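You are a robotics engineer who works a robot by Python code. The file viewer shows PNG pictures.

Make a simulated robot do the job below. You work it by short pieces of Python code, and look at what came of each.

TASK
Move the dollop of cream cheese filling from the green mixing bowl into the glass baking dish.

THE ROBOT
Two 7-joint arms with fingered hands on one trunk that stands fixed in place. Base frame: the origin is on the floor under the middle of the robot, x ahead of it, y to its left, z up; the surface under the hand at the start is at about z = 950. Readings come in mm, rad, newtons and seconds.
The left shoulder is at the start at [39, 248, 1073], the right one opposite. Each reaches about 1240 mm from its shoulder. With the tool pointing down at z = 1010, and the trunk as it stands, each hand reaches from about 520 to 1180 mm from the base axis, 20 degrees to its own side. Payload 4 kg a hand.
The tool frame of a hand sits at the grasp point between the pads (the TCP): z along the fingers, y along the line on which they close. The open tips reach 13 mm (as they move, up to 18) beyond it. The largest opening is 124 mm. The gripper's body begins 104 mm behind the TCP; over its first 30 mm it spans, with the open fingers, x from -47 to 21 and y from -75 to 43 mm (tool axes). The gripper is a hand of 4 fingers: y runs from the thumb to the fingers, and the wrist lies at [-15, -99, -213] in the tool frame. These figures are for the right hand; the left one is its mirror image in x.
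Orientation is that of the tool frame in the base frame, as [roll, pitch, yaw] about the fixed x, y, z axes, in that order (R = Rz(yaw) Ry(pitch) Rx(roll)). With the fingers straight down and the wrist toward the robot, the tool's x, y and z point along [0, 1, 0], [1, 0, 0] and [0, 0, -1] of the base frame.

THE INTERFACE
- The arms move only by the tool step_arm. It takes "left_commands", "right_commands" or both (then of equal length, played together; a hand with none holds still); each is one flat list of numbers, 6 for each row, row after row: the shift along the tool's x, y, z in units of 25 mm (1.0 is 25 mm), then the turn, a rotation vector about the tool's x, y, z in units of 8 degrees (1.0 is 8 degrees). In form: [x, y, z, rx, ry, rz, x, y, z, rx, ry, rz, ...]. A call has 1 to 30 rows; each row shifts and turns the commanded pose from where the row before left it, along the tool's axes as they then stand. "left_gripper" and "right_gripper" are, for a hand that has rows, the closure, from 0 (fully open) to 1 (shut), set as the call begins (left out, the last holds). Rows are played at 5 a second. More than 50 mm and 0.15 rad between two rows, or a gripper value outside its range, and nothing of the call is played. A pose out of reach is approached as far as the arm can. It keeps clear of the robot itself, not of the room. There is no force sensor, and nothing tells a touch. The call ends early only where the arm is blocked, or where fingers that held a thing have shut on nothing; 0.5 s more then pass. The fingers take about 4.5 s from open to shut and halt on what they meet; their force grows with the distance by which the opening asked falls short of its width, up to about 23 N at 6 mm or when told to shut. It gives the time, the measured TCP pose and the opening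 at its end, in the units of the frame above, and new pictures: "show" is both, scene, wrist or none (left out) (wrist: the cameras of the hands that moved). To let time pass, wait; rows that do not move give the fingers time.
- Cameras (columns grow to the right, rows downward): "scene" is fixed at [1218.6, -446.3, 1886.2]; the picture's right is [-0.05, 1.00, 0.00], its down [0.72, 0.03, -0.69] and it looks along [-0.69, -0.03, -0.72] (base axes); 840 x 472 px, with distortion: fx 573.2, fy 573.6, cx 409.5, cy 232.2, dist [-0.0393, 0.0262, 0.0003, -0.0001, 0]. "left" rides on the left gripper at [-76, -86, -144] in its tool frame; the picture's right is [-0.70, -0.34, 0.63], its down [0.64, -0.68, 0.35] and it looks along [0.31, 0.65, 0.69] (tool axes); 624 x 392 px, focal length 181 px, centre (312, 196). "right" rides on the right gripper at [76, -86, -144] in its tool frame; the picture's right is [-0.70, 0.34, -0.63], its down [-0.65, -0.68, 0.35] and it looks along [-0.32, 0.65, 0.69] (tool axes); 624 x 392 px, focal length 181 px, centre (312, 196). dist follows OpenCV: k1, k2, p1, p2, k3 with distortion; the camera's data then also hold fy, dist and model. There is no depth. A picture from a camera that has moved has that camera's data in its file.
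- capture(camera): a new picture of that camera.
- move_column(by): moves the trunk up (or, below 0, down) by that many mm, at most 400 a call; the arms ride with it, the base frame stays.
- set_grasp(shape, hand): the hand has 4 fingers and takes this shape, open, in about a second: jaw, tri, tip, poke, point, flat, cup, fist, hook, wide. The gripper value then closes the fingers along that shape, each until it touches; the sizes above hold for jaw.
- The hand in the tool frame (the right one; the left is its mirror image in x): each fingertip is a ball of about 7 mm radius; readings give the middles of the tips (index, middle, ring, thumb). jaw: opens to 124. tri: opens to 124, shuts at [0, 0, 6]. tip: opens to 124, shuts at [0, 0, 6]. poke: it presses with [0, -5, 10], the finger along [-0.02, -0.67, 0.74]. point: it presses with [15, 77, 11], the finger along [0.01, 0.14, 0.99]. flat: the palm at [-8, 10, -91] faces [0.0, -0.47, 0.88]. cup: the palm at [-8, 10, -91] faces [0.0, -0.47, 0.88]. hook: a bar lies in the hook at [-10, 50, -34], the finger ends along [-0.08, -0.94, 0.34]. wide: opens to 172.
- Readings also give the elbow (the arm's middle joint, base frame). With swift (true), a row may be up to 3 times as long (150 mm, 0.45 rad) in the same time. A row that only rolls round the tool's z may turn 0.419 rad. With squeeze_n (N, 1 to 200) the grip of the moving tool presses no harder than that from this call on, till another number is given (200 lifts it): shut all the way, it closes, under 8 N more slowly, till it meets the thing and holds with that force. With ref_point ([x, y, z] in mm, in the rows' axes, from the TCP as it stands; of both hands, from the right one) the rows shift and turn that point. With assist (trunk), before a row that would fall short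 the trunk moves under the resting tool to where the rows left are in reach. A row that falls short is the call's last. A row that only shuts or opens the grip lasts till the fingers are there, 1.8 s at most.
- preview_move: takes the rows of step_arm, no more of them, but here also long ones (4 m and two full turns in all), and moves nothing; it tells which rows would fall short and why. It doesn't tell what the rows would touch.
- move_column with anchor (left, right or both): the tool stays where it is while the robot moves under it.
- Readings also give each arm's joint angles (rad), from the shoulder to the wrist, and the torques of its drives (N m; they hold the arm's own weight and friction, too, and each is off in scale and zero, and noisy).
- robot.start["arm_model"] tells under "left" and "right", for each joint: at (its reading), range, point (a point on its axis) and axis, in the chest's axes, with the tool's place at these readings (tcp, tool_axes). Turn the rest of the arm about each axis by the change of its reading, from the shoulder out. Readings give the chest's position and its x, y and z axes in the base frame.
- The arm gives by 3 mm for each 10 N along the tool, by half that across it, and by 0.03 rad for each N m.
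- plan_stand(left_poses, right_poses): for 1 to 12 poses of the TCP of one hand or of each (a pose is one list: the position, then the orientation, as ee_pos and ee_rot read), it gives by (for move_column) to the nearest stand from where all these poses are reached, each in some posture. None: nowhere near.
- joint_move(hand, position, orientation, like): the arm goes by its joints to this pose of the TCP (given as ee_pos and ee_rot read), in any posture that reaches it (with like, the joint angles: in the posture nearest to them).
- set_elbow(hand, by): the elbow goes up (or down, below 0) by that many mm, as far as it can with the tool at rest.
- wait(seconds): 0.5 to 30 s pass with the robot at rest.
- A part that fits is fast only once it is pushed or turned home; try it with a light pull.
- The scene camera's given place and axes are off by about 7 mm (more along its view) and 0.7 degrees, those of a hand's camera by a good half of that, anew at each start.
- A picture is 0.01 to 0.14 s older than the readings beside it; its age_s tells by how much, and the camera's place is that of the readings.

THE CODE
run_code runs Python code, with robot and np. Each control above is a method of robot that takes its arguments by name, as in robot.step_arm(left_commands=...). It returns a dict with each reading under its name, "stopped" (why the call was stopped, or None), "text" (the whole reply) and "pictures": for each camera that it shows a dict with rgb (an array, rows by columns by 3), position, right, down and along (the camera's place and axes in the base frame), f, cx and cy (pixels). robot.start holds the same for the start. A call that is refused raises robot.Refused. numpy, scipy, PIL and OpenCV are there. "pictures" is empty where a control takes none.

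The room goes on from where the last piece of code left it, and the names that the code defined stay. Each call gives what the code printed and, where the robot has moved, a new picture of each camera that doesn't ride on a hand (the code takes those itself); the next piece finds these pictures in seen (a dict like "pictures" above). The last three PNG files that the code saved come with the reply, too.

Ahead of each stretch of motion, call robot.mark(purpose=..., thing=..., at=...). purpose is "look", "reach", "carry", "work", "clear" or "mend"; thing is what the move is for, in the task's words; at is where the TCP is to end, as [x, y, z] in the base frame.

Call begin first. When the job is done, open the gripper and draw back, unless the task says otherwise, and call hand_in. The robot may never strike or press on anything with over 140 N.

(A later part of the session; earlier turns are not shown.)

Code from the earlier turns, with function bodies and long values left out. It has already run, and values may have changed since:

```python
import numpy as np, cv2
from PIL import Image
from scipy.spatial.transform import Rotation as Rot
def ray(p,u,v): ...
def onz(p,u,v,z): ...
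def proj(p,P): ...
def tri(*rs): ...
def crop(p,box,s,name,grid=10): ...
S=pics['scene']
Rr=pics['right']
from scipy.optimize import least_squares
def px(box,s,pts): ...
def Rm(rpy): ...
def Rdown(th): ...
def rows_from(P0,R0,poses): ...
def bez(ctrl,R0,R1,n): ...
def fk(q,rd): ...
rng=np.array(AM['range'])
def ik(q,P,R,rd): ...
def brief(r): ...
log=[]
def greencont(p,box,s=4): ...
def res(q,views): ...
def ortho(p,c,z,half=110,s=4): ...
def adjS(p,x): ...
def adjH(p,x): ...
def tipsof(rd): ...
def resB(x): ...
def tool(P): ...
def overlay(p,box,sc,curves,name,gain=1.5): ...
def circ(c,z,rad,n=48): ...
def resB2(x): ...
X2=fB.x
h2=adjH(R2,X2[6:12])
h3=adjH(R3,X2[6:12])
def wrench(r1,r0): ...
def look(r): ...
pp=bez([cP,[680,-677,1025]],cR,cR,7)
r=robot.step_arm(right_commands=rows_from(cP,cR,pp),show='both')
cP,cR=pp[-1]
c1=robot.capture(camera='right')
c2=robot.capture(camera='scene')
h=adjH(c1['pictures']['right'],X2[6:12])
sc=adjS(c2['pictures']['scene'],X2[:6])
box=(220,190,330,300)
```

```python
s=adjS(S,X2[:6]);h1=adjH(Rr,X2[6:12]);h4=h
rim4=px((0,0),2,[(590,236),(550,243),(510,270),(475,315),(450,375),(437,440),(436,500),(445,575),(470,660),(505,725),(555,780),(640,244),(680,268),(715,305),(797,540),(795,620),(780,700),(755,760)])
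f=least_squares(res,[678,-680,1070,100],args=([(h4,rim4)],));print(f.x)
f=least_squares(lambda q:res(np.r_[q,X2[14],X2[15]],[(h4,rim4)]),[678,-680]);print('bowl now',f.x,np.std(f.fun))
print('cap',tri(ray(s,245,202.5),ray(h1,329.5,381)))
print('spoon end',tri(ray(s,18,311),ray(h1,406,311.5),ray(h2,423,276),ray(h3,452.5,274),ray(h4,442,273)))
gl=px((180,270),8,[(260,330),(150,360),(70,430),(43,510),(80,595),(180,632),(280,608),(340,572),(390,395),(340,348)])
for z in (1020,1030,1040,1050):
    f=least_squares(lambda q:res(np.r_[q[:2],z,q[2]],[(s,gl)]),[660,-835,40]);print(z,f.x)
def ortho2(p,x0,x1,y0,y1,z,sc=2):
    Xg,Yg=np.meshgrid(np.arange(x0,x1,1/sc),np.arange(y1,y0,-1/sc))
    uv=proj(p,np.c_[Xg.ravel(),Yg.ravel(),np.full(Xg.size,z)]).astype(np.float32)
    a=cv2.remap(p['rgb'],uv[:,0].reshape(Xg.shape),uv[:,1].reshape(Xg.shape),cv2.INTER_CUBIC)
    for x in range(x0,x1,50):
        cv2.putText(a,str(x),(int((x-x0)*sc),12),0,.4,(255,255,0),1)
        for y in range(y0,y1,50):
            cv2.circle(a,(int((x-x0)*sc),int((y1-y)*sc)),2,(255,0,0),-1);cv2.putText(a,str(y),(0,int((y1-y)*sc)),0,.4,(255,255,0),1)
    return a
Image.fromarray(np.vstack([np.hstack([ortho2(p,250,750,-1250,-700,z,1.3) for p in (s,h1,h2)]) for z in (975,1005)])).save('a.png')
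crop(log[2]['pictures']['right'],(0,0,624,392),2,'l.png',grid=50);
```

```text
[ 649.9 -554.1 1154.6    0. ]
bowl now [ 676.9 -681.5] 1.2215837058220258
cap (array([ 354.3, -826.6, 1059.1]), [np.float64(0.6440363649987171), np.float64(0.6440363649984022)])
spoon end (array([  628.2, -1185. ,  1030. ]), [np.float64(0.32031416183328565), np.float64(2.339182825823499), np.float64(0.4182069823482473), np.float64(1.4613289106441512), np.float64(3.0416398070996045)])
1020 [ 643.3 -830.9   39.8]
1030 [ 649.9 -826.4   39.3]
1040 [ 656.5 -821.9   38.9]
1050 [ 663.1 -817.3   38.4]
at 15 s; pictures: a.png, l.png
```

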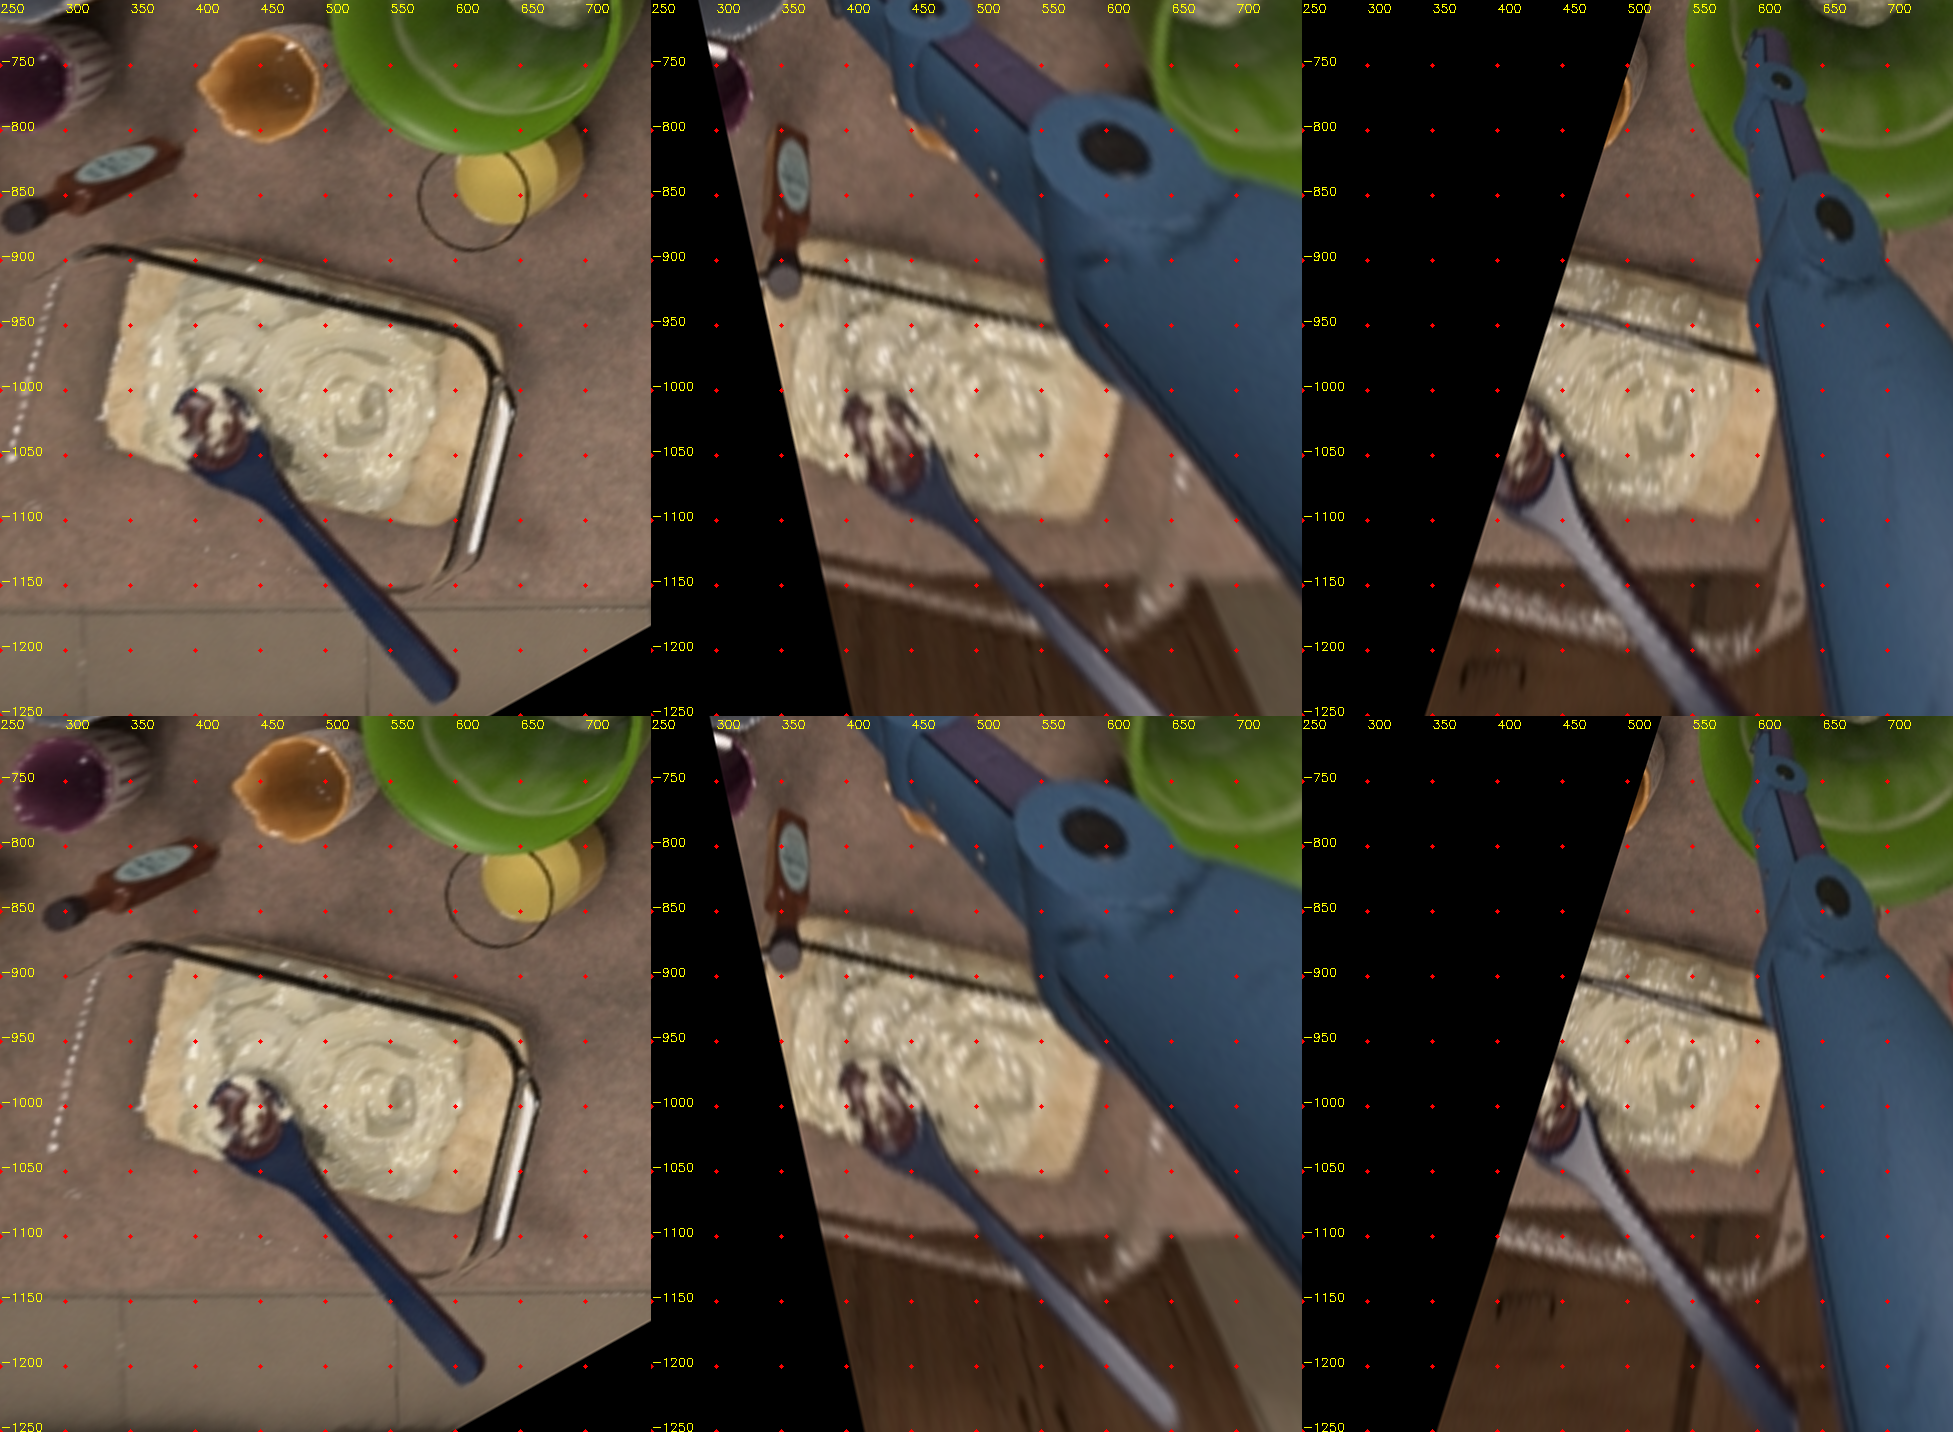

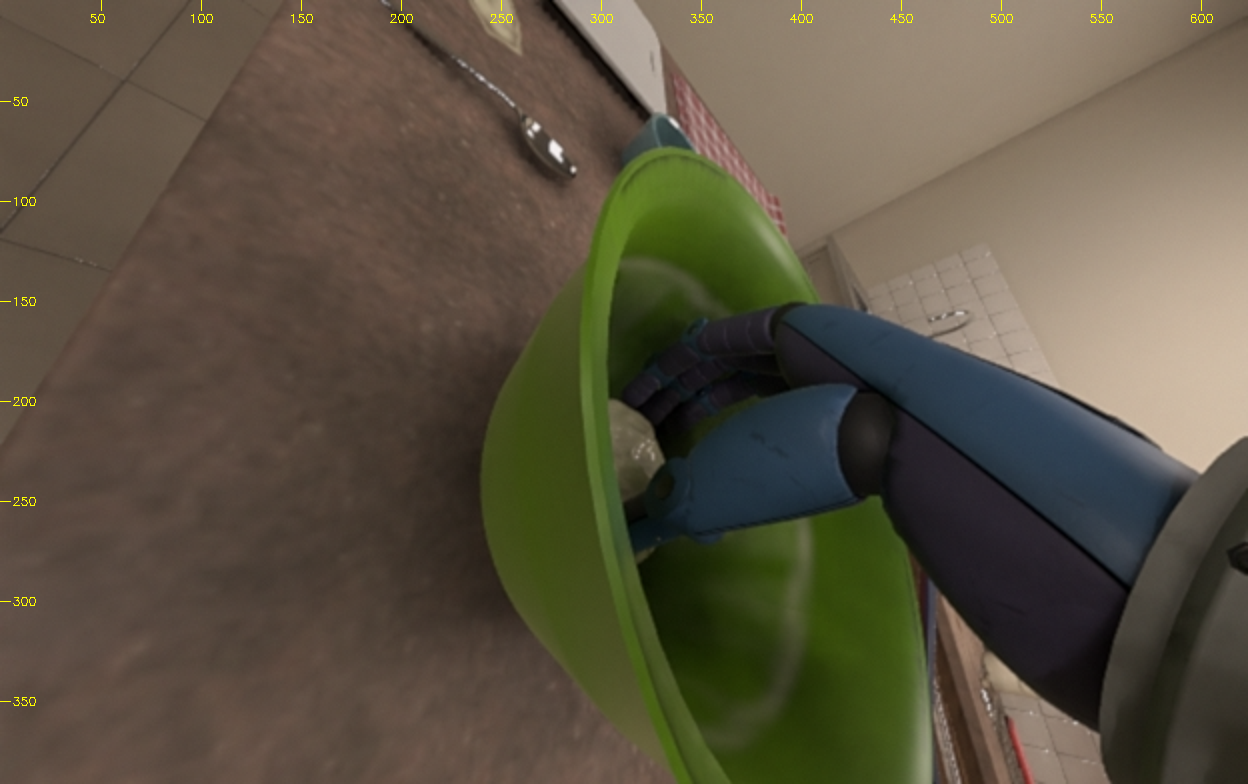

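```python
hh=adjH(log[2]['pictures']['right'],X2[6:12])
sil=px((0,0),2,[(583,265),(555,297),(525,340),(500,390),(484,450),(483,510),(500,570),(540,630),(590,680),(640,730),(668,762)])
print([(z,round(min(np.linalg.norm(onz(hh,u,v,z)[:2]-[677.3,-680.5]) for u,v in sil[:5]),1),round(min(np.linalg.norm(onz(hh,u,v,z)[:2]-[677.3,-680.5]) for u,v in sil[5:]),1)) for z in range(950,1070,10)])
def rot(ax,a): return Rot.from_euler(ax,a,degrees=True).as_matrix()
C0=np.array([677.3,-680.5,1070.])
def RB(d,phi): return rot('z',d)@rot('y',phi)     # bowl frame: x pour dir, z axis
def grasp(alpha,beta,depth,rad):
    R=Rdown(0)@rot('x',-alpha)@rot('y',-beta)
    return np.array([-rad,0,-depth])-R@[0,0,6],R
LIP=np.array([99,0,0.])
def hand_from_bowl(c,R,G): return c+R@G[0],R@G[1]
def bowl_from_lip(L,d,phi):
    R=RB(d,phi);return np.array(L,float)-R@LIP,R
def interp(a,b,n):
    rv=Rot.from_matrix(a[1].T@b[1]).as_rotvec()
    return [(a[0]+(b[0]-a[0])*i/n,a[1]@Rot.from_rotvec(rv*i/n).as_matrix()) for i in range(1,n+1)]
def sim(beta,d0,d1,col,verbose=True):
    G=grasp(17,beta,38,87)
    rd=dict(r);rd['chest position']=np.array(r['chest position'])+[0,0,col]
    q=np.array(r['right_joint angles']);cur=(np.array(r['right_ee_pos'])+[0,0,col],Rm(r['right_ee_rot']))
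    keys=[('pre',hand_from_bowl(C0+[0,0,80],RB(d0,0),G)),('grasp',hand_from_bowl(C0,RB(d0,0),G)),('lift',hand_from_bowl(C0+[0,0,140],RB(d0,0),G))]
    for phi,z in((55,1090),(80,1040),(100,1035),(120,1035),(135,1040),(150,1060)):
        keys.append((phi,hand_from_bowl(*bowl_from_lip([540,-995,z],d1,phi),G)))
    for n,k in keys:
        for P,R in interp(cur,k,6): q=ik(q,P,R,rd)
        cur=k;pts=fk(q,rd)[2]
        print(n,'tcp',k[0],'elb',pts[3],'wr',pts[5],np.round(q,2).tolist(),'margin %.2f'%np.min(np.minimum(q-rng[:,0],rng[:,1]-q)))
for a in [(30,-70,-135,110),(30,-70,-150,110),(40,-70,-130,110)]:
    print(a);sim(*a)
```

```text
[(950, np.float64(59.8), np.float64(58.2)), (960, np.float64(63.9), np.float64(62.9)), (970, np.float64(68.1), np.float64(67.6)), (980, np.float64(72.4), np.float64(71.9)), (990, np.float64(76.8), np.float64(74.9)), (1000, np.float64(80.6), np.float64(78.1)), (1010, np.float64(83.7), np.float64(80.3)), (1020, np.float64(86.4), np.float64(82.6)), (1030, np.float64(88.0), np.float64(85.6)), (1040, np.float64(89.4), np.float64(87.7)), (1050, np.float64(91.4), np.float64(90.8)), (1060, np.float64(95.3), np.float64(94.9))]
(30, -70, -135, 110)
pre tcp [ 649.8 -596.3 1117. ] elb [ 289.5 -694.6 1290.1] wr [ 686.1 -422.4 1271.8] [2.17, 1.09, -1.99, 1.81, 0.9, -2.22, 1.51] margin -0.21
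grasp tcp [ 649.8 -596.3 1037. ] elb [ 296.6 -696.2 1263. ] wr [ 686.1 -422.4 1191.8] [2.07, 1.09, -2.01, 1.83, 0.89, -2.15, 1.61] margin -0.15
lift tcp [ 649.8 -596.3 1177. ] elb [ 286.7 -690.4 1311.7] wr [ 686.1 -422.4 1331.8] [2.24, 1.07, -1.97, 1.79, 0.91, -2.25, 1.42] margin -0.25
55 tcp [ 637.3 -901.9 1224.7] elb [ 373.3 -627.6 1316.9] wr [ 674.6 -982.7 1439. ] [2.11, 0.88, -1.78, 0.13, 1.41, -2.23, 1.19] margin -0.22
80 tcp [ 588.1 -951.1 1218.9] elb [ 328.8 -665.3 1307.8] wr [  588.7 -1054.6  1420.3] [2.13, 0.99, -1.67, 0.13, 1.54, -2.24, 1.16] margin -0.23
100 tcp [ 542.1 -997.1 1225.4] elb [ 290.  -692.4 1297.6] wr [  514.  -1106.2  1399.4] [2.14, 1.09, -1.55, 0.13, 1.65, -2.27, 1.13] margin -0.26
120 tcp [  496.1 -1043.2  1213.9] elb [ 255.1 -713.3 1285.1] wr [  447.  -1145.6  1374.5] [2.13, 1.17, -1.43, 0.13, 1.73, -2.32, 1.13] margin -0.31
135 tcp [  464.9 -1074.4  1196. ] elb [ 224.  -729.  1271.9] wr [  387.8 -1175.3  1348. ] [2.1, 1.24, -1.26, 0.13, 1.79, -2.37, 1.15] margin -0.37
150 tcp [  439.  -1100.3  1182.4] elb [ 196.8 -740.3 1261.3] wr [  336.5 -1196.4  1326.3] [2.06, 1.29, -1.0, 0.13, 1.8, -2.46, 1.21] margin -0.45
(30, -70, -150, 110)
pre tcp [ 649.8 -596.3 1117. ] elb [ 289.5 -694.6 1290.1] wr [ 686.1 -422.4 1271.8] [2.17, 1.09, -1.99, 1.81, 0.9, -2.22, 1.51] margin -0.21
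grasp tcp [ 649.8 -596.3 1037. ] elb [ 296.6 -696.2 1263. ] wr [ 686.1 -422.4 1191.8] [2.07, 1.09, -2.01, 1.83, 0.89, -2.15, 1.61] margin -0.15
lift tcp [ 649.8 -596.3 1177. ] elb [ 286.7 -690.4 1311.7] wr [ 686.1 -422.4 1331.8] [2.24, 1.07, -1.97, 1.79, 0.91, -2.25, 1.42] margin -0.25
55 tcp [ 658.1 -930.3 1224.7] elb [ 369.8 -630.6 1317.2] wr [ 682.1 -975.2 1441.6] [2.11, 0.89, -1.75, 0.17, 1.4, -2.21, 1.41] margin -0.20
80 tcp [ 597.9 -965.1 1218.9] elb [ 304.6 -683.  1300.9] wr [  557.  -1077.4  1412.8] [2.13, 1.05, -1.57, 0.17, 1.6, -2.18, 1.45] margin -0.17
100 tcp [ 541.5 -997.6 1225.4] elb [ 244.4 -720.5 1273. ] wr [  441.1 -1151.   1361. ] [2.09, 1.2, -1.37, 0.17, 1.79, -2.17, 1.38] margin -0.16
120 tcp [  485.1 -1030.2  1213.9] elb [ 202.3 -741.3 1240.9] wr [  359.8 -1192.3  1300.5] [1.96, 1.3, -1.12, 0.17, 1.95, -2.19, 1.33] margin -0.18
135 tcp [  446.9 -1052.2  1196. ] elb [ 182.1 -749.5 1220. ] wr [  316.1 -1210.4  1256.4] [1.81, 1.35, -0.92, 0.16, 2.1, -2.23, 1.31] margin -0.22
150 tcp [  415.2 -1070.5  1182.4] elb [ 174.4 -752.5 1204.1] wr [  297.2 -1217.6  1221.9] [1.68, 1.36, -0.83, 0.14, 2.31, -2.25, 1.32] margin -0.25
(40, -70, -130, 110)
pre tcp [ 650.7 -596.2 1116.4] elb [ 316.3 -676.9 1296.4] wr [ 718.9 -416.6 1252.9] [2.15, 1.03, -2.03, 1.74, 0.91, -2.3, 1.42] margin -0.29
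grasp tcp [ 650.7 -596.2 1036.4] elb [ 325.4 -677.8 1266. ] wr [ 718.9 -416.6 1172.9] [2.05, 1.03, -2.04, 1.75, 0.91, -2.24, 1.53] margin -0.24
lift tcp [ 650.7 -596.2 1176.4] elb [ 311.5 -673.  1320.1] wr [ 718.9 -416.6 1312.9] [2.23, 1.01, -2.02, 1.71, 0.91, -2.33, 1.33] margin -0.33
55 tcp [ 629.7 -894.1 1224.2] elb [ 385.  -619.6 1309.6] wr [ 713.7 -951.9 1424.7] [2.09, 0.86, -1.91, 0.18, 1.4, -2.29, 0.95] margin -0.28
80 tcp [ 585.1 -947.2 1218.7] elb [ 354.7 -646.5 1306.5] wr [  656.4 -1005.2  1416.6] [2.14, 0.93, -2.12, 0.18, 1.78, -2.29, 0.95] margin -0.28
100 tcp [ 543.3 -997.  1225.3] elb [ 326.3 -670.1 1297.1] wr [  602.3 -1051.3  1398.3] [2.16, 1.0, -2.16, 0.18, 2.02, -2.29, 0.91] margin -0.28
120 tcp [  501.4 -1046.9  1214. ] elb [ 301.8 -689.2 1282.5] wr [  555.5 -1088.7  1370.8] [2.14, 1.07, -2.13, 0.18, 2.19, -2.3, 0.87] margin -0.30
135 tcp [  473.1 -1080.8  1196.2] elb [ 281.2 -704.5 1263.7] wr [  516.2 -1118.6  1335.2] [2.1, 1.13, -2.06, 0.18, 2.33, -2.33, 0.84] margin -0.32
150 tcp [  449.5 -1108.9  1182.8] elb [ 263.8 -716.4 1242.8] wr [  483.1 -1141.7  1295.5] [2.03, 1.18, -1.97, 0.18, 2.47, -2.35, 0.82] margin -0.34
at 15 s; pictures: none, as the robot has not moved
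```

```python
for a in [(-28,-70,-135,110),(-28,-70,-150,110),(-28,-85,-140,110)]:
    print(a);sim(*a)
```

```text
(-28, -70, -135, 110)
pre tcp [ 644.4 -598.3 1117.1] elb [  93.1 -767.5 1198.5] wr [ 487.2 -498.2 1261.4] [2.19, 1.53, -1.89, 2.21, 0.64, -1.53, 1.95] margin 0.31
grasp tcp [ 644.4 -598.3 1037.1] elb [  88.6 -768.1 1188.2] wr [ 487.2 -498.2 1181.4] [2.1, 1.55, -1.97, 2.22, 0.52, -1.46, 2.06] margin 0.29
lift tcp [ 644.4 -598.3 1177.1] elb [ 102.7 -766.  1210.8] wr [ 487.2 -498.2 1321.4] [2.26, 1.51, -1.83, 2.18, 0.73, -1.58, 1.87] margin 0.34
55 tcp [ 633.2 -897.9 1224.7] elb [ 102.  -765.5 1220. ] wr [ 529.2 -841.3 1428.5] [2.33, 1.5, -1.73, 1.42, 1.26, -1.74, 2.48] margin 0.27
80 tcp [ 584. -947. 1219.] elb [  31.6 -770.2 1170.9] wr [ 421.4 -949.2 1389.5] [2.36, 1.67, -1.71, 1.36, 1.55, -1.54, 2.43] margin 0.47
100 tcp [ 537.9 -993.1 1225.4] elb [  -4.8 -766.4 1137.9] wr [  339.  -1031.5  1345.9] [2.42, 1.76, -1.72, 1.25, 1.82, -1.44, 2.34] margin 0.55
120 tcp [  491.9 -1039.1  1213.9] elb [ -26.9 -759.8 1103.6] wr [  271.  -1099.5  1269.7] [2.5, 1.84, -1.8, 1.12, 2.12, -1.38, 2.23] margin 0.46
135 tcp [  460.7 -1070.3  1195.9] elb [ -31.4 -753.9 1075.7] wr [  234.4 -1136.1  1198.3] [2.6, 1.89, -1.91, 1.02, 2.36, -1.36, 2.15] margin 0.36
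150 tcp [  434.8 -1096.2  1182.3] elb [ -25.1 -747.7 1046.7] wr [  213.1 -1157.5  1131.2] [2.73, 1.93, -2.02, 0.93, 2.56, -1.38, 2.11] margin 0.24
(-28, -70, -150, 110)
pre tcp [ 644.4 -598.3 1117.1] elb [  93.1 -767.5 1198.5] wr [ 487.2 -498.2 1261.4] [2.19, 1.53, -1.89, 2.21, 0.64, -1.53, 1.95] margin 0.31
grasp tcp [ 644.4 -598.3 1037.1] elb [  88.6 -768.1 1188.2] wr [ 487.2 -498.2 1181.4] [2.1, 1.55, -1.97, 2.22, 0.52, -1.46, 2.06] margin 0.29
lift tcp [ 644.4 -598.3 1177.1] elb [ 102.7 -766.  1210.8] wr [ 487.2 -498.2 1321.4] [2.26, 1.51, -1.83, 2.18, 0.73, -1.58, 1.87] margin 0.34
55 tcp [ 655.1 -925.3 1224.7] elb [ 135.4 -758.8 1238.2] wr [ 569.3 -843.7 1428.5] [2.29, 1.43, -1.74, 1.33, 1.21, -1.77, 2.71] margin 0.24
80 tcp [ 594.9 -960.1 1219. ] elb [  33.8 -770.3 1173.8] wr [ 437.3 -920.  1389.5] [2.33, 1.66, -1.69, 1.42, 1.42, -1.5, 2.73] margin 0.27
100 tcp [ 538.5 -992.6 1225.4] elb [ -30.  -761.7 1120.9] wr [ 336.4 -978.2 1345.8] [2.39, 1.82, -1.69, 1.43, 1.63, -1.32, 2.67] margin 0.33
120 tcp [  482.1 -1025.2  1213.9] elb [ -73.1 -742.2 1058.4] wr [  253.1 -1026.3  1269.6] [2.51, 1.97, -1.75, 1.41, 1.87, -1.17, 2.56] margin 0.44
135 tcp [  443.9 -1047.2  1195.9] elb [ -83.8 -722.4 1004.3] wr [  208.3 -1052.2  1198.3] [2.64, 2.07, -1.82, 1.37, 2.05, -1.1, 2.45] margin 0.33
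150 tcp [  412.2 -1065.5  1182.3] elb [ -73.7 -701.4  951.2] wr [  182.2 -1067.3  1131.2] [2.78, 2.16, -1.88, 1.33, 2.21, -1.07, 2.37] margin 0.18
(-28, -85, -140, 110)
pre tcp [ 666.8 -592.5 1117.1] elb [ 164.2 -753.4 1230. ] wr [ 540.8 -455.2 1261.4] [2.16, 1.38, -1.89, 2.14, 0.65, -1.78, 2.17] margin 0.23
grasp tcp [ 666.8 -592.5 1037.1] elb [ 165.1 -754.3 1214.6] wr [ 540.9 -455.2 1181.4] [2.06, 1.39, -1.96, 2.15, 0.57, -1.72, 2.29] margin 0.29
lift tcp [ 666.8 -592.5 1177.1] elb [ 168.7 -750.7 1244.5] wr [ 540.9 -455.2 1321.4] [2.22, 1.36, -1.84, 2.11, 0.71, -1.83, 2.09] margin 0.18
55 tcp [ 641.3 -906.4 1224.7] elb [ 113.3 -763.7 1224.9] wr [ 542.7 -840.9 1428.5] [2.28, 1.48, -1.7, 1.39, 1.24, -1.75, 2.56] margin 0.26
80 tcp [ 588.  -951.1 1219. ] elb [  30.5 -770.2 1172.7] wr [ 425.8 -939.  1389.5] [2.31, 1.67, -1.67, 1.39, 1.51, -1.52, 2.53] margin 0.47
100 tcp [ 538.1 -992.9 1225.4] elb [ -16.8 -764.8 1134. ] wr [  336.6 -1013.8  1345.9] [2.37, 1.79, -1.68, 1.32, 1.77, -1.39, 2.45] margin 0.55
120 tcp [  488.2 -1034.8  1213.9] elb [ -47.5 -754.3 1090.3] wr [  262.9 -1075.7  1269.7] [2.47, 1.89, -1.76, 1.23, 2.06, -1.29, 2.33] margin 0.49
135 tcp [  454.4 -1063.1  1195.9] elb [ -55.5 -744.4 1052.9] wr [  223.3 -1108.9  1198.3] [2.59, 1.95, -1.86, 1.15, 2.28, -1.26, 2.24] margin 0.38
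150 tcp [  426.4 -1086.7  1182.3] elb [ -49.8 -733.8 1014.6] wr [  200.2 -1128.4  1131.2] [2.72, 2.01, -1.95, 1.08, 2.46, -1.26, 2.19] margin 0.24
at 15 s; pictures: none, as the robot has not moved
```

```python
G=grasp(17,-28,38,86.5);D0=-70
Pg,Rg=hand_from_bowl(C0,RB(D0,0),G)
upw=RB(D0,0)@np.array([-np.sin(np.radians(17)),0,np.cos(np.radians(17))])
robot.mark(purpose='mend',thing='green mixing bowl',at=[float(x) for x in Pg])
r=robot.move_column(by=140);brief(r)
cP=np.array(r['right_ee_pos']);cR=Rm(r['right_ee_rot'])
assert cP[2]>1150
pos=bez([cP,Pg+upw*130,Pg+upw*110,Pg],cR,Rg,16)
ori=bez([cP,cP],cR,Rg,11)
pp=[(pos[i][0],ori[min(i,10)][1]) for i in range(16)]
for P,R in pp: print(P,round((P+np.array(r['right_fingertips'])@R.T)[:,2].min()))
rows=rows_from(cP,cR,pp);a=np.array(rows).reshape(-1,6);print(np.linalg.norm(a[:,:3],axis=1).max()*25,np.radians(np.linalg.norm(a[:,3:],axis=1).max()*8))
print(robot.preview_move(right_commands=rows)['text'])
```

```text
{'stopped': None, 'clock': 17.5, 'right_ee_pos': [679.7, -678.8, 1162.3], 'right_ee_rot': [-3.141, 0.122, 1.052], 'right_opening': 59.5, 'right_fingertips': [[8.4, 38.7, 5.2], [-9.5, 38.3, 5.3], [-25.2, 38.3, 0.4], [0.7, -37.5, 6.2]], 'right_elbow': [165.2, -748.5, 1208.1], 'right_joint angles': [1.377, 1.34, -0.983, 1.735, 1.018, -1.585, 0.745], 'right_joint torques': [21.29, 11.35, 16.96, 1.44, -0.66, 0.36, 0.13], 'chest position': [-18.2, -5.3, 1218.2]}
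[ 678.8 -676.6 1162.3] 1156
[ 676.2 -670.3 1162.2] 1154
[ 672.1 -660.6 1162. ] 1153
[ 666.8 -647.9 1161.4] 1150
[ 660.6 -633.  1160.3] 1148
[ 653.7 -616.5 1157.9] 1144
[ 646.5 -599.4 1152.6] 1138
[ 640.4 -585.  1140.6] 1125
[ 638.1 -580.2 1121.6] 1106
[ 638.5 -581.9 1102.4] 1087
[ 639.8 -585.7 1084.7] 1069
[ 641.3 -589.7 1069.1] 1053
[ 642.6 -593.3 1056. ] 1040
[ 643.6 -596.2 1045.9] 1030
[ 644.3 -598.1 1039.4] 1023
[ 644.5 -598.7 1037.1] 1021
19.696956973707223 0.12214156468518429
every row is in reach
right fingertips at the last pose, as now bent (base frame): [[665.0, -629.0, 1050.0], [652.0, -636.0, 1043.0], [636.0, -643.0, 1040.0], [635.0, -565.0, 1024.0]]
at 17 s; pictures: scene
```

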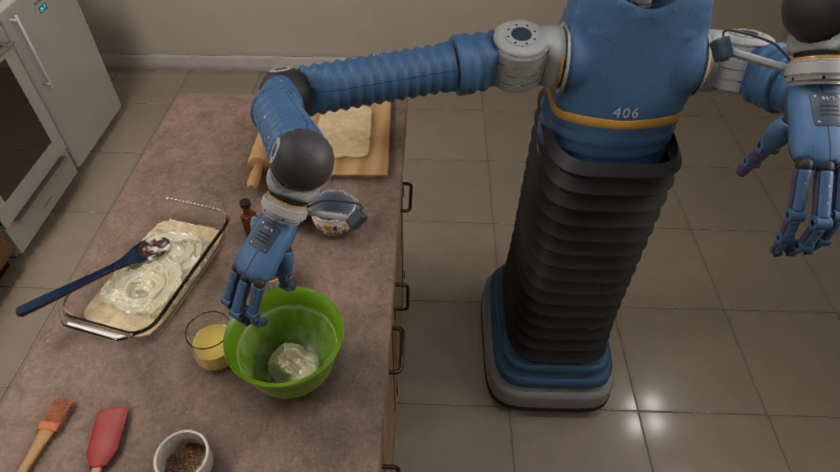

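```python
robot.mark(purpose='reach',thing='green mixing bowl',at=[float(x) for x in Pg])
r=robot.step_arm(right_commands=rows,right_gripper=0.62,squeeze_n=200,show='both');brief(r)
cP,cR=pp[-1];log.append(r)
def look2(r,curves=[],box=None):
    h=adjH(r['pictures']['right'],X2[6:12]);sc=adjS(r['pictures']['scene'],X2[:6])
    overlay(h,(0,0,624,392),2,curves+[tipsof(r)],'r.png',1.2)
    overlay(sc,box or (190,220,430,410),5,curves+[tipsof(r)],'a.png',1.2)
    return h,sc
h,sc=look2(r,[circ(C0,1070,100)]);print(tipsof(r),np.linalg.norm(tipsof(r)[:,:2]-C0[:2],axis=1))
```

```text
{'stopped': None, 'clock': 20.9, 'right_ee_pos': [643.2, -597.6, 1039.7], 'right_ee_rot': [2.809, -0.465, 0.503], 'right_opening': 47.0, 'right_fingertips': [[7.6, 30.9, 4.9], [-9.0, 31.0, 4.4], [-25.3, 31.3, 0.0], [0.0, -31.2, 7.0]], 'right_elbow': [84.5, -763.7, 1196.8], 'right_joint angles': [1.051, 1.499, -1.068, 2.182, 0.464, -1.459, 2.066], 'right_joint torques': [14.79, 21.61, 16.04, 0.96, -1.43, -0.14, 0.09], 'chest position': [-19.7, -4.0, 1218.2]}
[[ 661.9 -622.5 1048. ]
 [ 648.6 -629.7 1041. ]
 [ 633.6 -636.6 1037.5]
 [ 636.7 -570.1 1024.7]] [ 60.   58.3  61.9 117.6]
at 21 s; pictures: scene, r.png, a.png
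```

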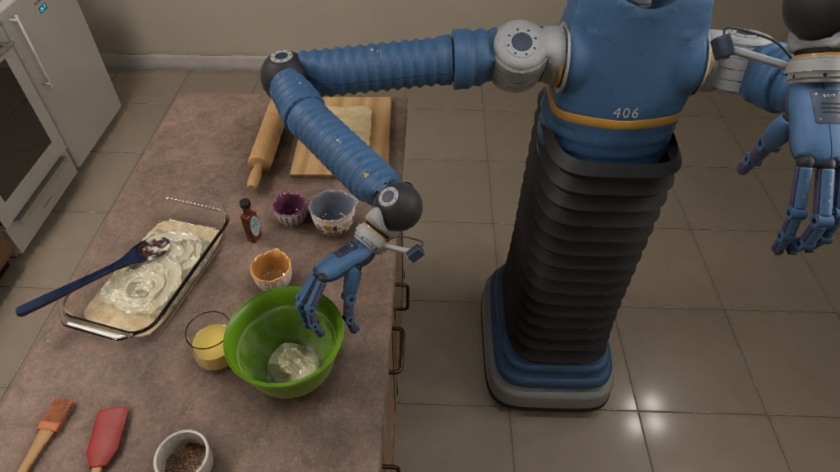

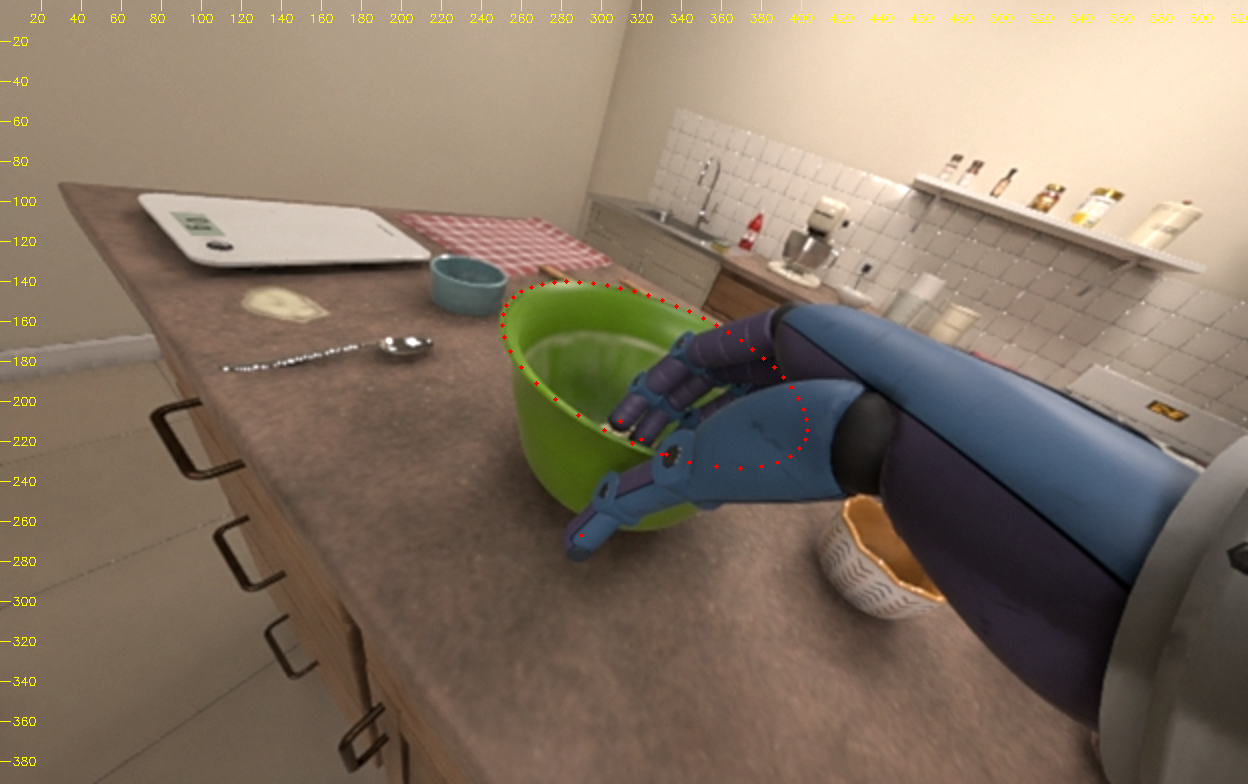

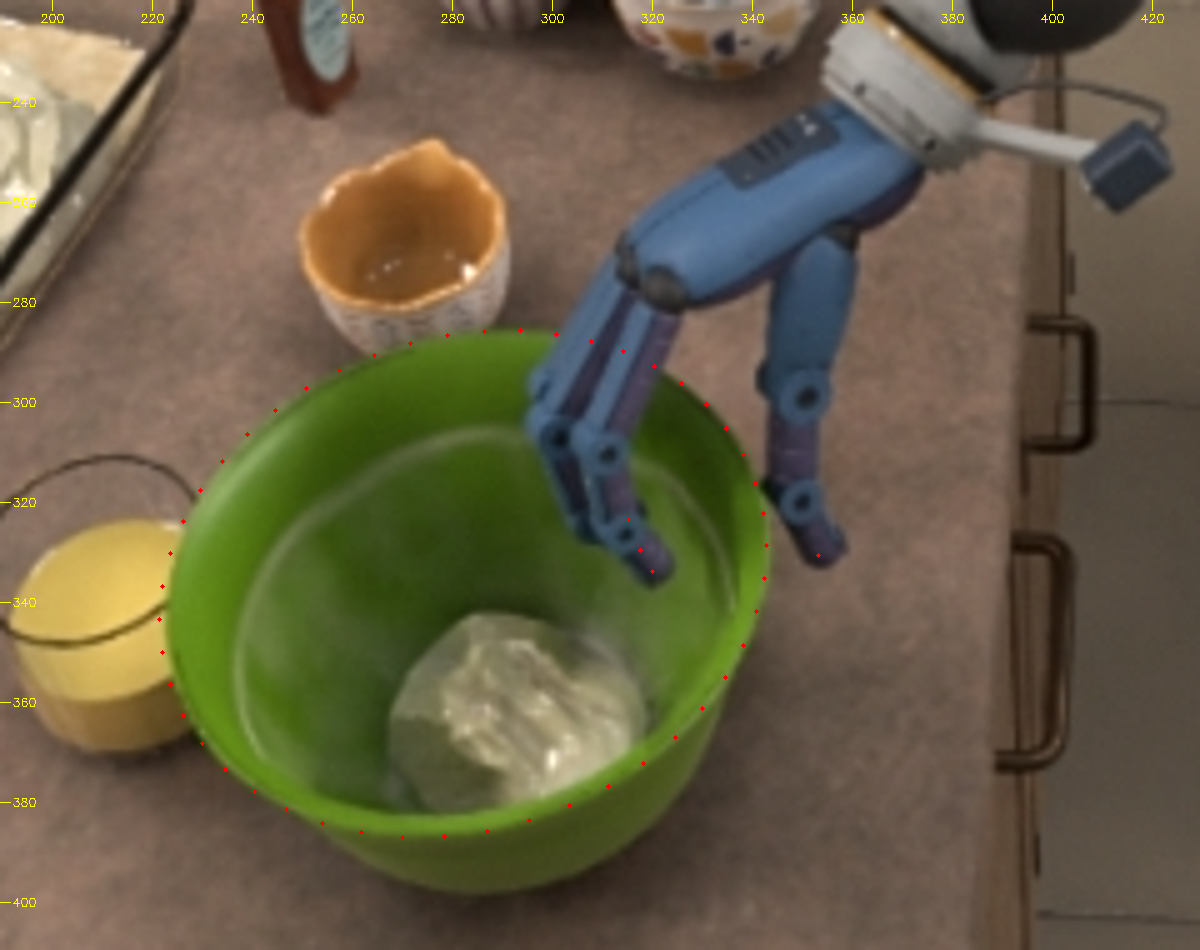

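```python
r_free=r
cP=np.array(r['right_ee_pos']);cR=Rm(r['right_ee_rot'])
pp=bez([cP,cP-upw*7],cR,cR,4);pp+=[pp[-1]]*9
r=robot.step_arm(right_commands=rows_from(cP,cR,pp),right_gripper=1.0,show='both');brief(r)
cP,cR=pp[-1];log.append(r);r_grip=r
h,sc=look2(r,[circ(C0,1070,100)]);print(tipsof(r),np.linalg.norm(tipsof(r)[:,:2]-C0[:2],axis=1))
```

```text
{'stopped': None, 'clock': 23.7, 'right_ee_pos': [644.3, -601.0, 1035.1], 'right_ee_rot': [2.789, -0.463, 0.506], 'right_opening': 5.8, 'right_fingertips': [[5.4, 7.6, 3.8], [-8.7, 7.4, 4.3], [-26.1, 11.6, -0.4], [-1.7, -6.7, 6.8]], 'right_elbow': [83.4, -762.7, 1196.4], 'right_joint angles': [1.04, 1.497, -1.073, 2.178, 0.436, -1.456, 2.075], 'right_joint torques': [13.15, 19.6, 14.01, 2.63, 0.18, 0.18, 0.15], 'chest position': [-19.9, -3.8, 1218.2]}
[[ 653.  -605.8 1036.7]
 [ 642.2 -611.8 1029.9]
 [ 627.4 -622.7 1027.4]
 [ 644.5 -596.4 1026.6]] [78.5 77.1 76.4 90.3]
at 24 s; pictures: scene, r.png, a.png
```

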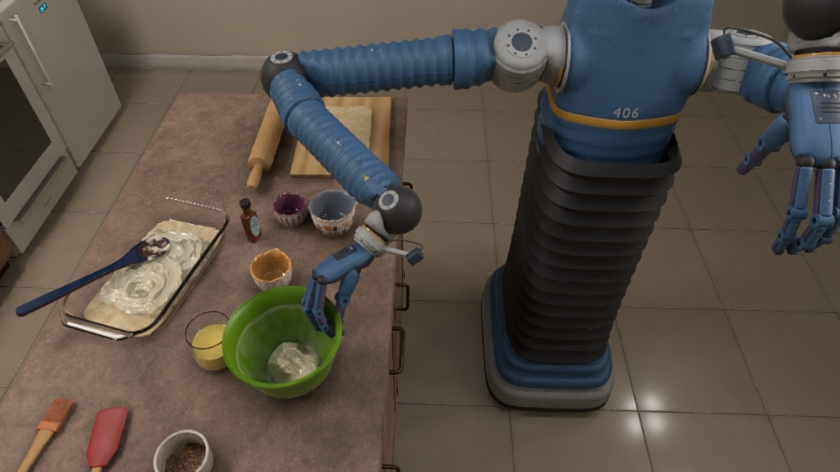

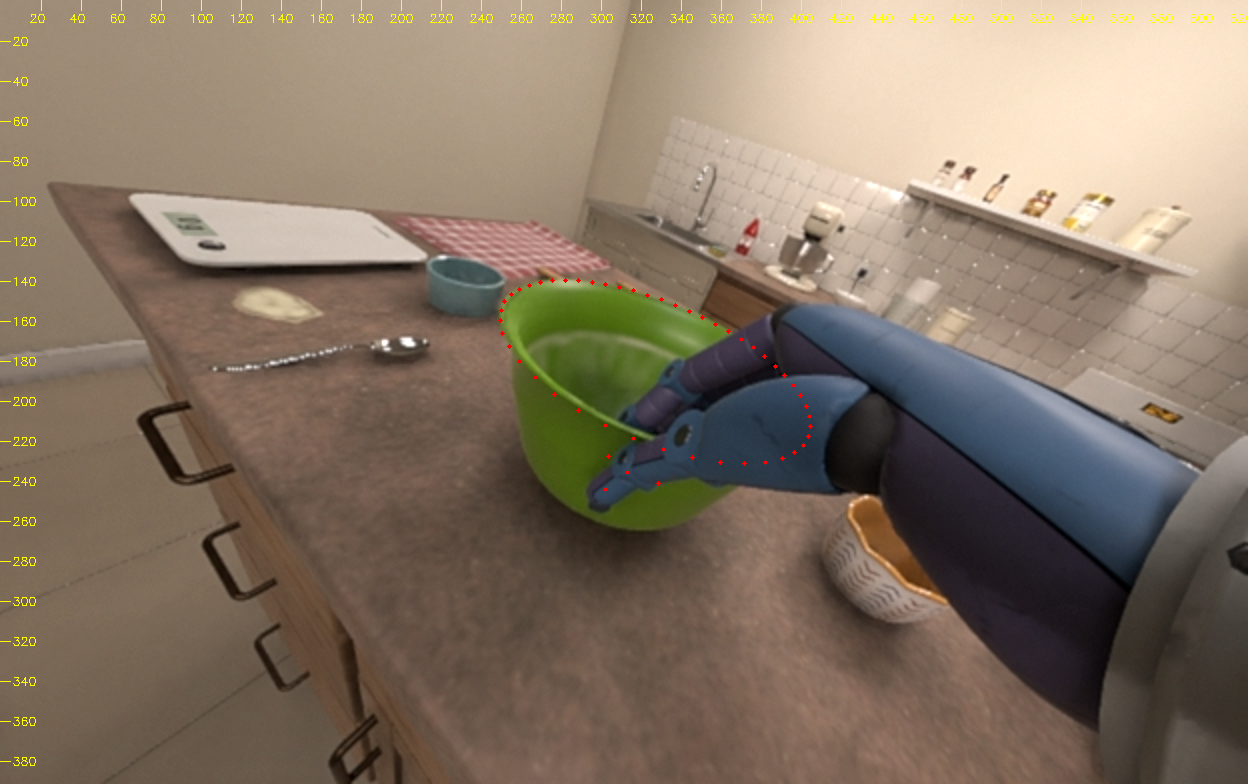

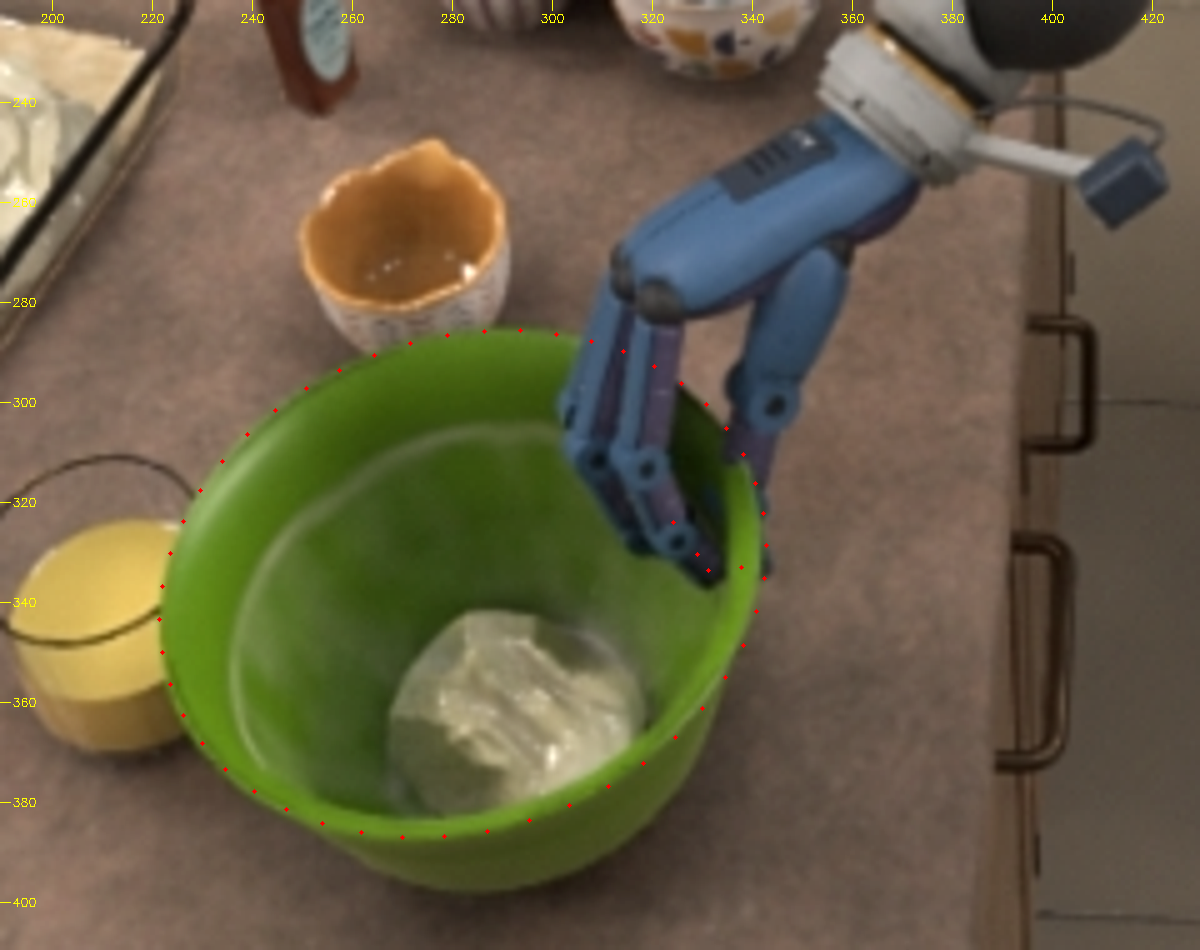

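```python
cP=np.array(r['right_ee_pos']);cR=Rm(r['right_ee_rot'])
P_home,R_home=cP.copy(),cR.copy()
robot.mark(purpose='carry',thing='green mixing bowl',at=[float(x) for x in cP+[0,12,45]])
pp=bez([cP,cP+[0,3,15],cP+[0,12,45]],cR,cR,7)
r=robot.step_arm(right_commands=rows_from(cP,cR,pp),show='both');brief(r)
log.append(r)
def ride(r,pts,P0=None,R0=None):
    P0=P_home if P0 is None else P0;R0=R_home if R0 is None else R0
    return np.array(r['right_ee_pos'])+((pts-P0)@R0)@Rm(r['right_ee_rot']).T
h,sc=look2(r,[ride(r,circ(C0,1070,100))]);print(wrench(r,r_free))
```

```text
{'stopped': None, 'clock': 25.8, 'right_ee_pos': [644.6, -589.4, 1077.9], 'right_ee_rot': [2.811, -0.468, 0.501], 'right_opening': 5.5, 'right_fingertips': [[3.7, 7.6, 4.5], [-9.3, 4.9, 3.9], [-24.5, 5.5, -0.6], [-0.5, -8.2, 6.9]], 'right_elbow': [91.8, -761.8, 1197.7], 'right_joint angles': [1.086, 1.485, -1.014, 2.192, 0.515, -1.513, 2.016], 'right_joint torques': [16.79, 21.59, 17.12, 0.91, -2.01, 0.09, 0.11], 'chest position': [-19.4, -4.1, 1218.2]}
[1.1 0.1 2.3]
at 26 s; pictures: scene, r.png, a.png
```

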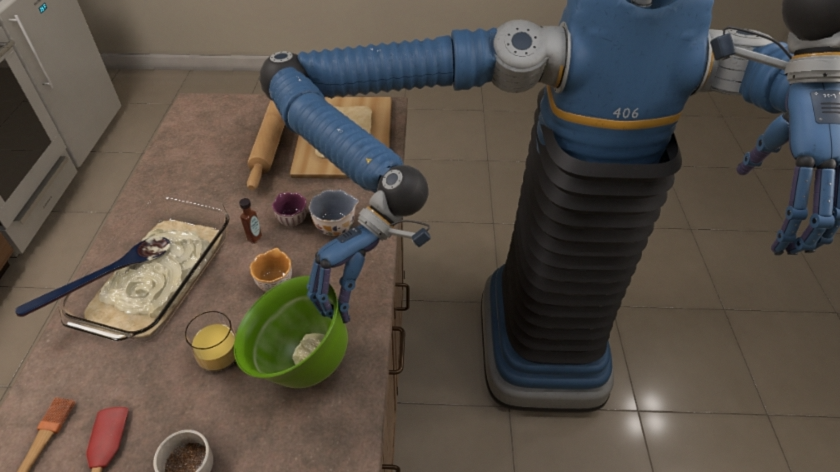

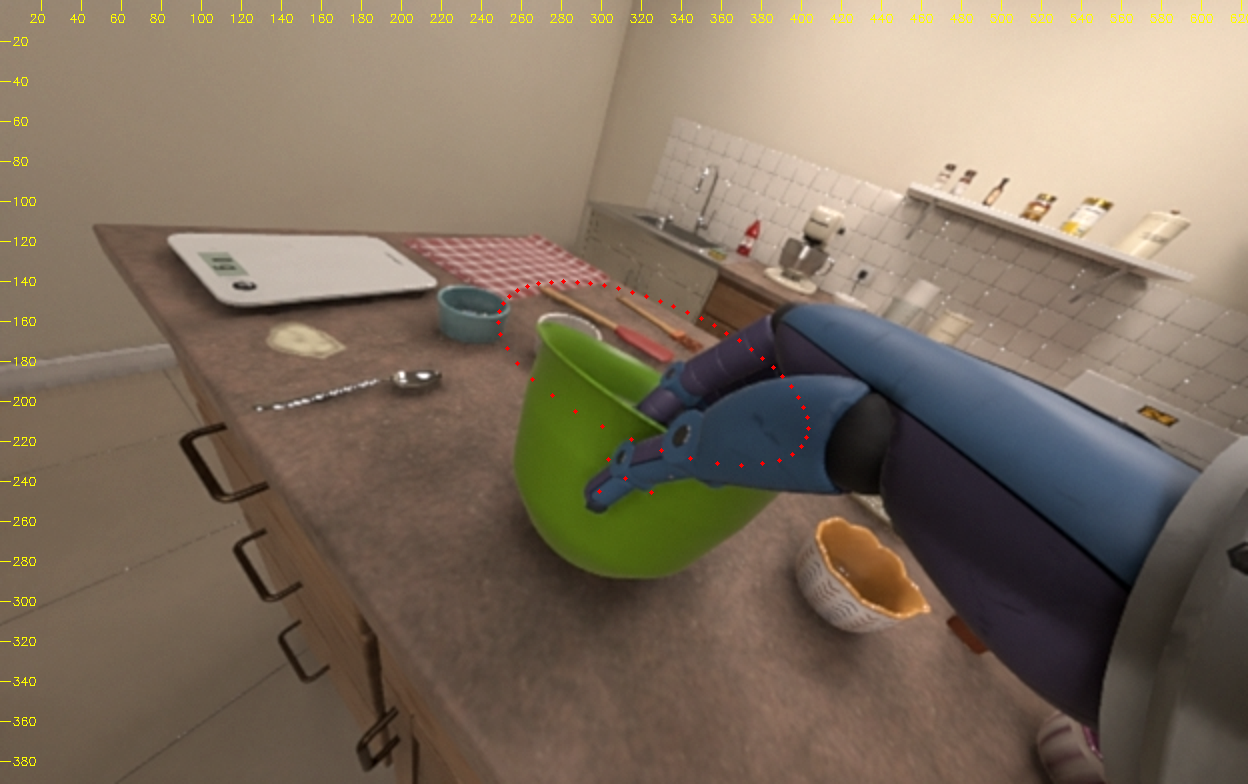

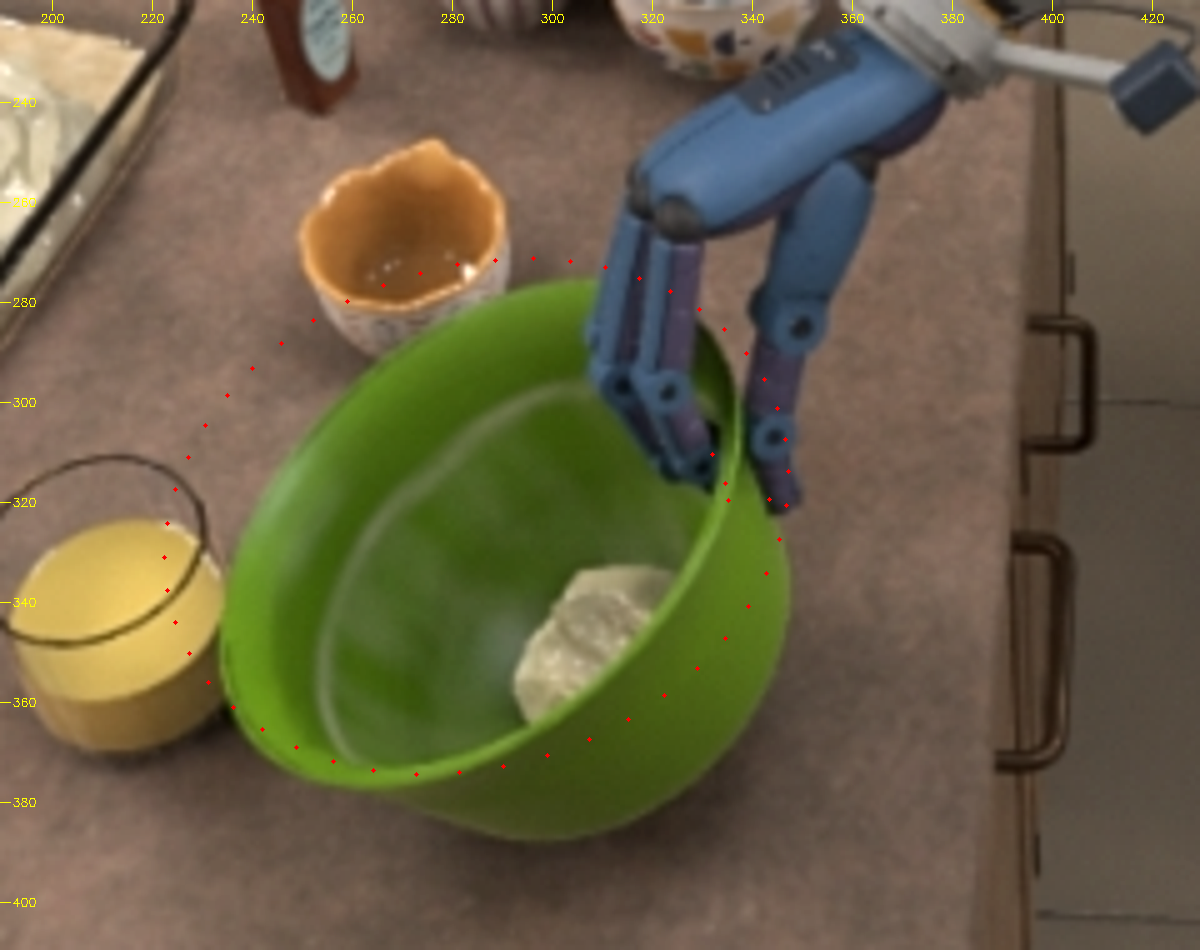

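```python
PROF=np.array([(0,100),(-5,98),(-10,95),(-20,91),(-30,88),(-40,85.6),(-50,83),(-60,80.5),(-70,78),(-80,75),(-90,71.5),(-100,66.5),(-110,59),(-116,52),(-120,45)])
def bowlpts(c,R,n=72):
    t=np.linspace(0,2*np.pi,n,endpoint=False)
    return c+np.vstack([np.c_[rr*np.cos(t),rr*np.sin(t),np.full(n,z)] for z,rr in PROF])@R.T
def fitrim(views,x0):
    def rs(x):
        R=RB(x[3],x[4]);C=x[:3]+circ((0,0),0,100,720)@R.T;o=[]
        for p,pts in views:
            uv=proj(p,C)
            for q in pts:
                i=np.argmin(np.linalg.norm(uv-q,axis=1));t=uv[(i+1)%720]-uv[i-1];t/=np.linalg.norm(t);e=q-uv[i]
                o.append(t[0]*e[1]-t[1]*e[0])
        return o
    f=least_squares(rs,x0,diff_step=1e-4,loss='soft_l1');return f.x,np.std(f.fun)
ps=px((190,220),5,[(580,279),(500,295),(420,337),(340,402),(270,490),(230,575),(221,650),(245,725),(300,772),(370,789),(450,778),(540,735),(620,672),(685,595),(730,500),(743,420)])
ph=px((0,0),2,[(538,330),(550,319),(580,329),(620,351),(655,374),(550,355),(575,378),(610,402),(650,426)])
x,e=fitrim([(sc,ps),(h,ph)],[680,-680,1080,-70,22]);print(x,e)
B=bowlpts(x[:3],RB(*x[3:]));print('lowest',B[np.argmin(B[:,2])]);print('tips in bowl',[(round(np.hypot(*t[:2]),1),round(t[2],1),round(np.degrees(np.arctan2(t[1],t[0])))) for t in (tipsof(r)-x[:3])@RB(*x[3:])])
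look2(r,[bowlpts(x[:3],RB(*x[3:]),24)]);
```

```text
[ 663.9 -677.3 1079.   -91.5   22.5] 0.8378988010690789
lowest [ 664.  -673.   950.9]
tips in bowl [(np.float64(76.6), np.float64(-32.3), -170), (np.float64(74.2), np.float64(-36.6), -160), (np.float64(73.4), np.float64(-36.6), -148), (np.float64(85.9), np.float64(-44.7), -166)]
at 26 s; pictures: r.png, a.png
```

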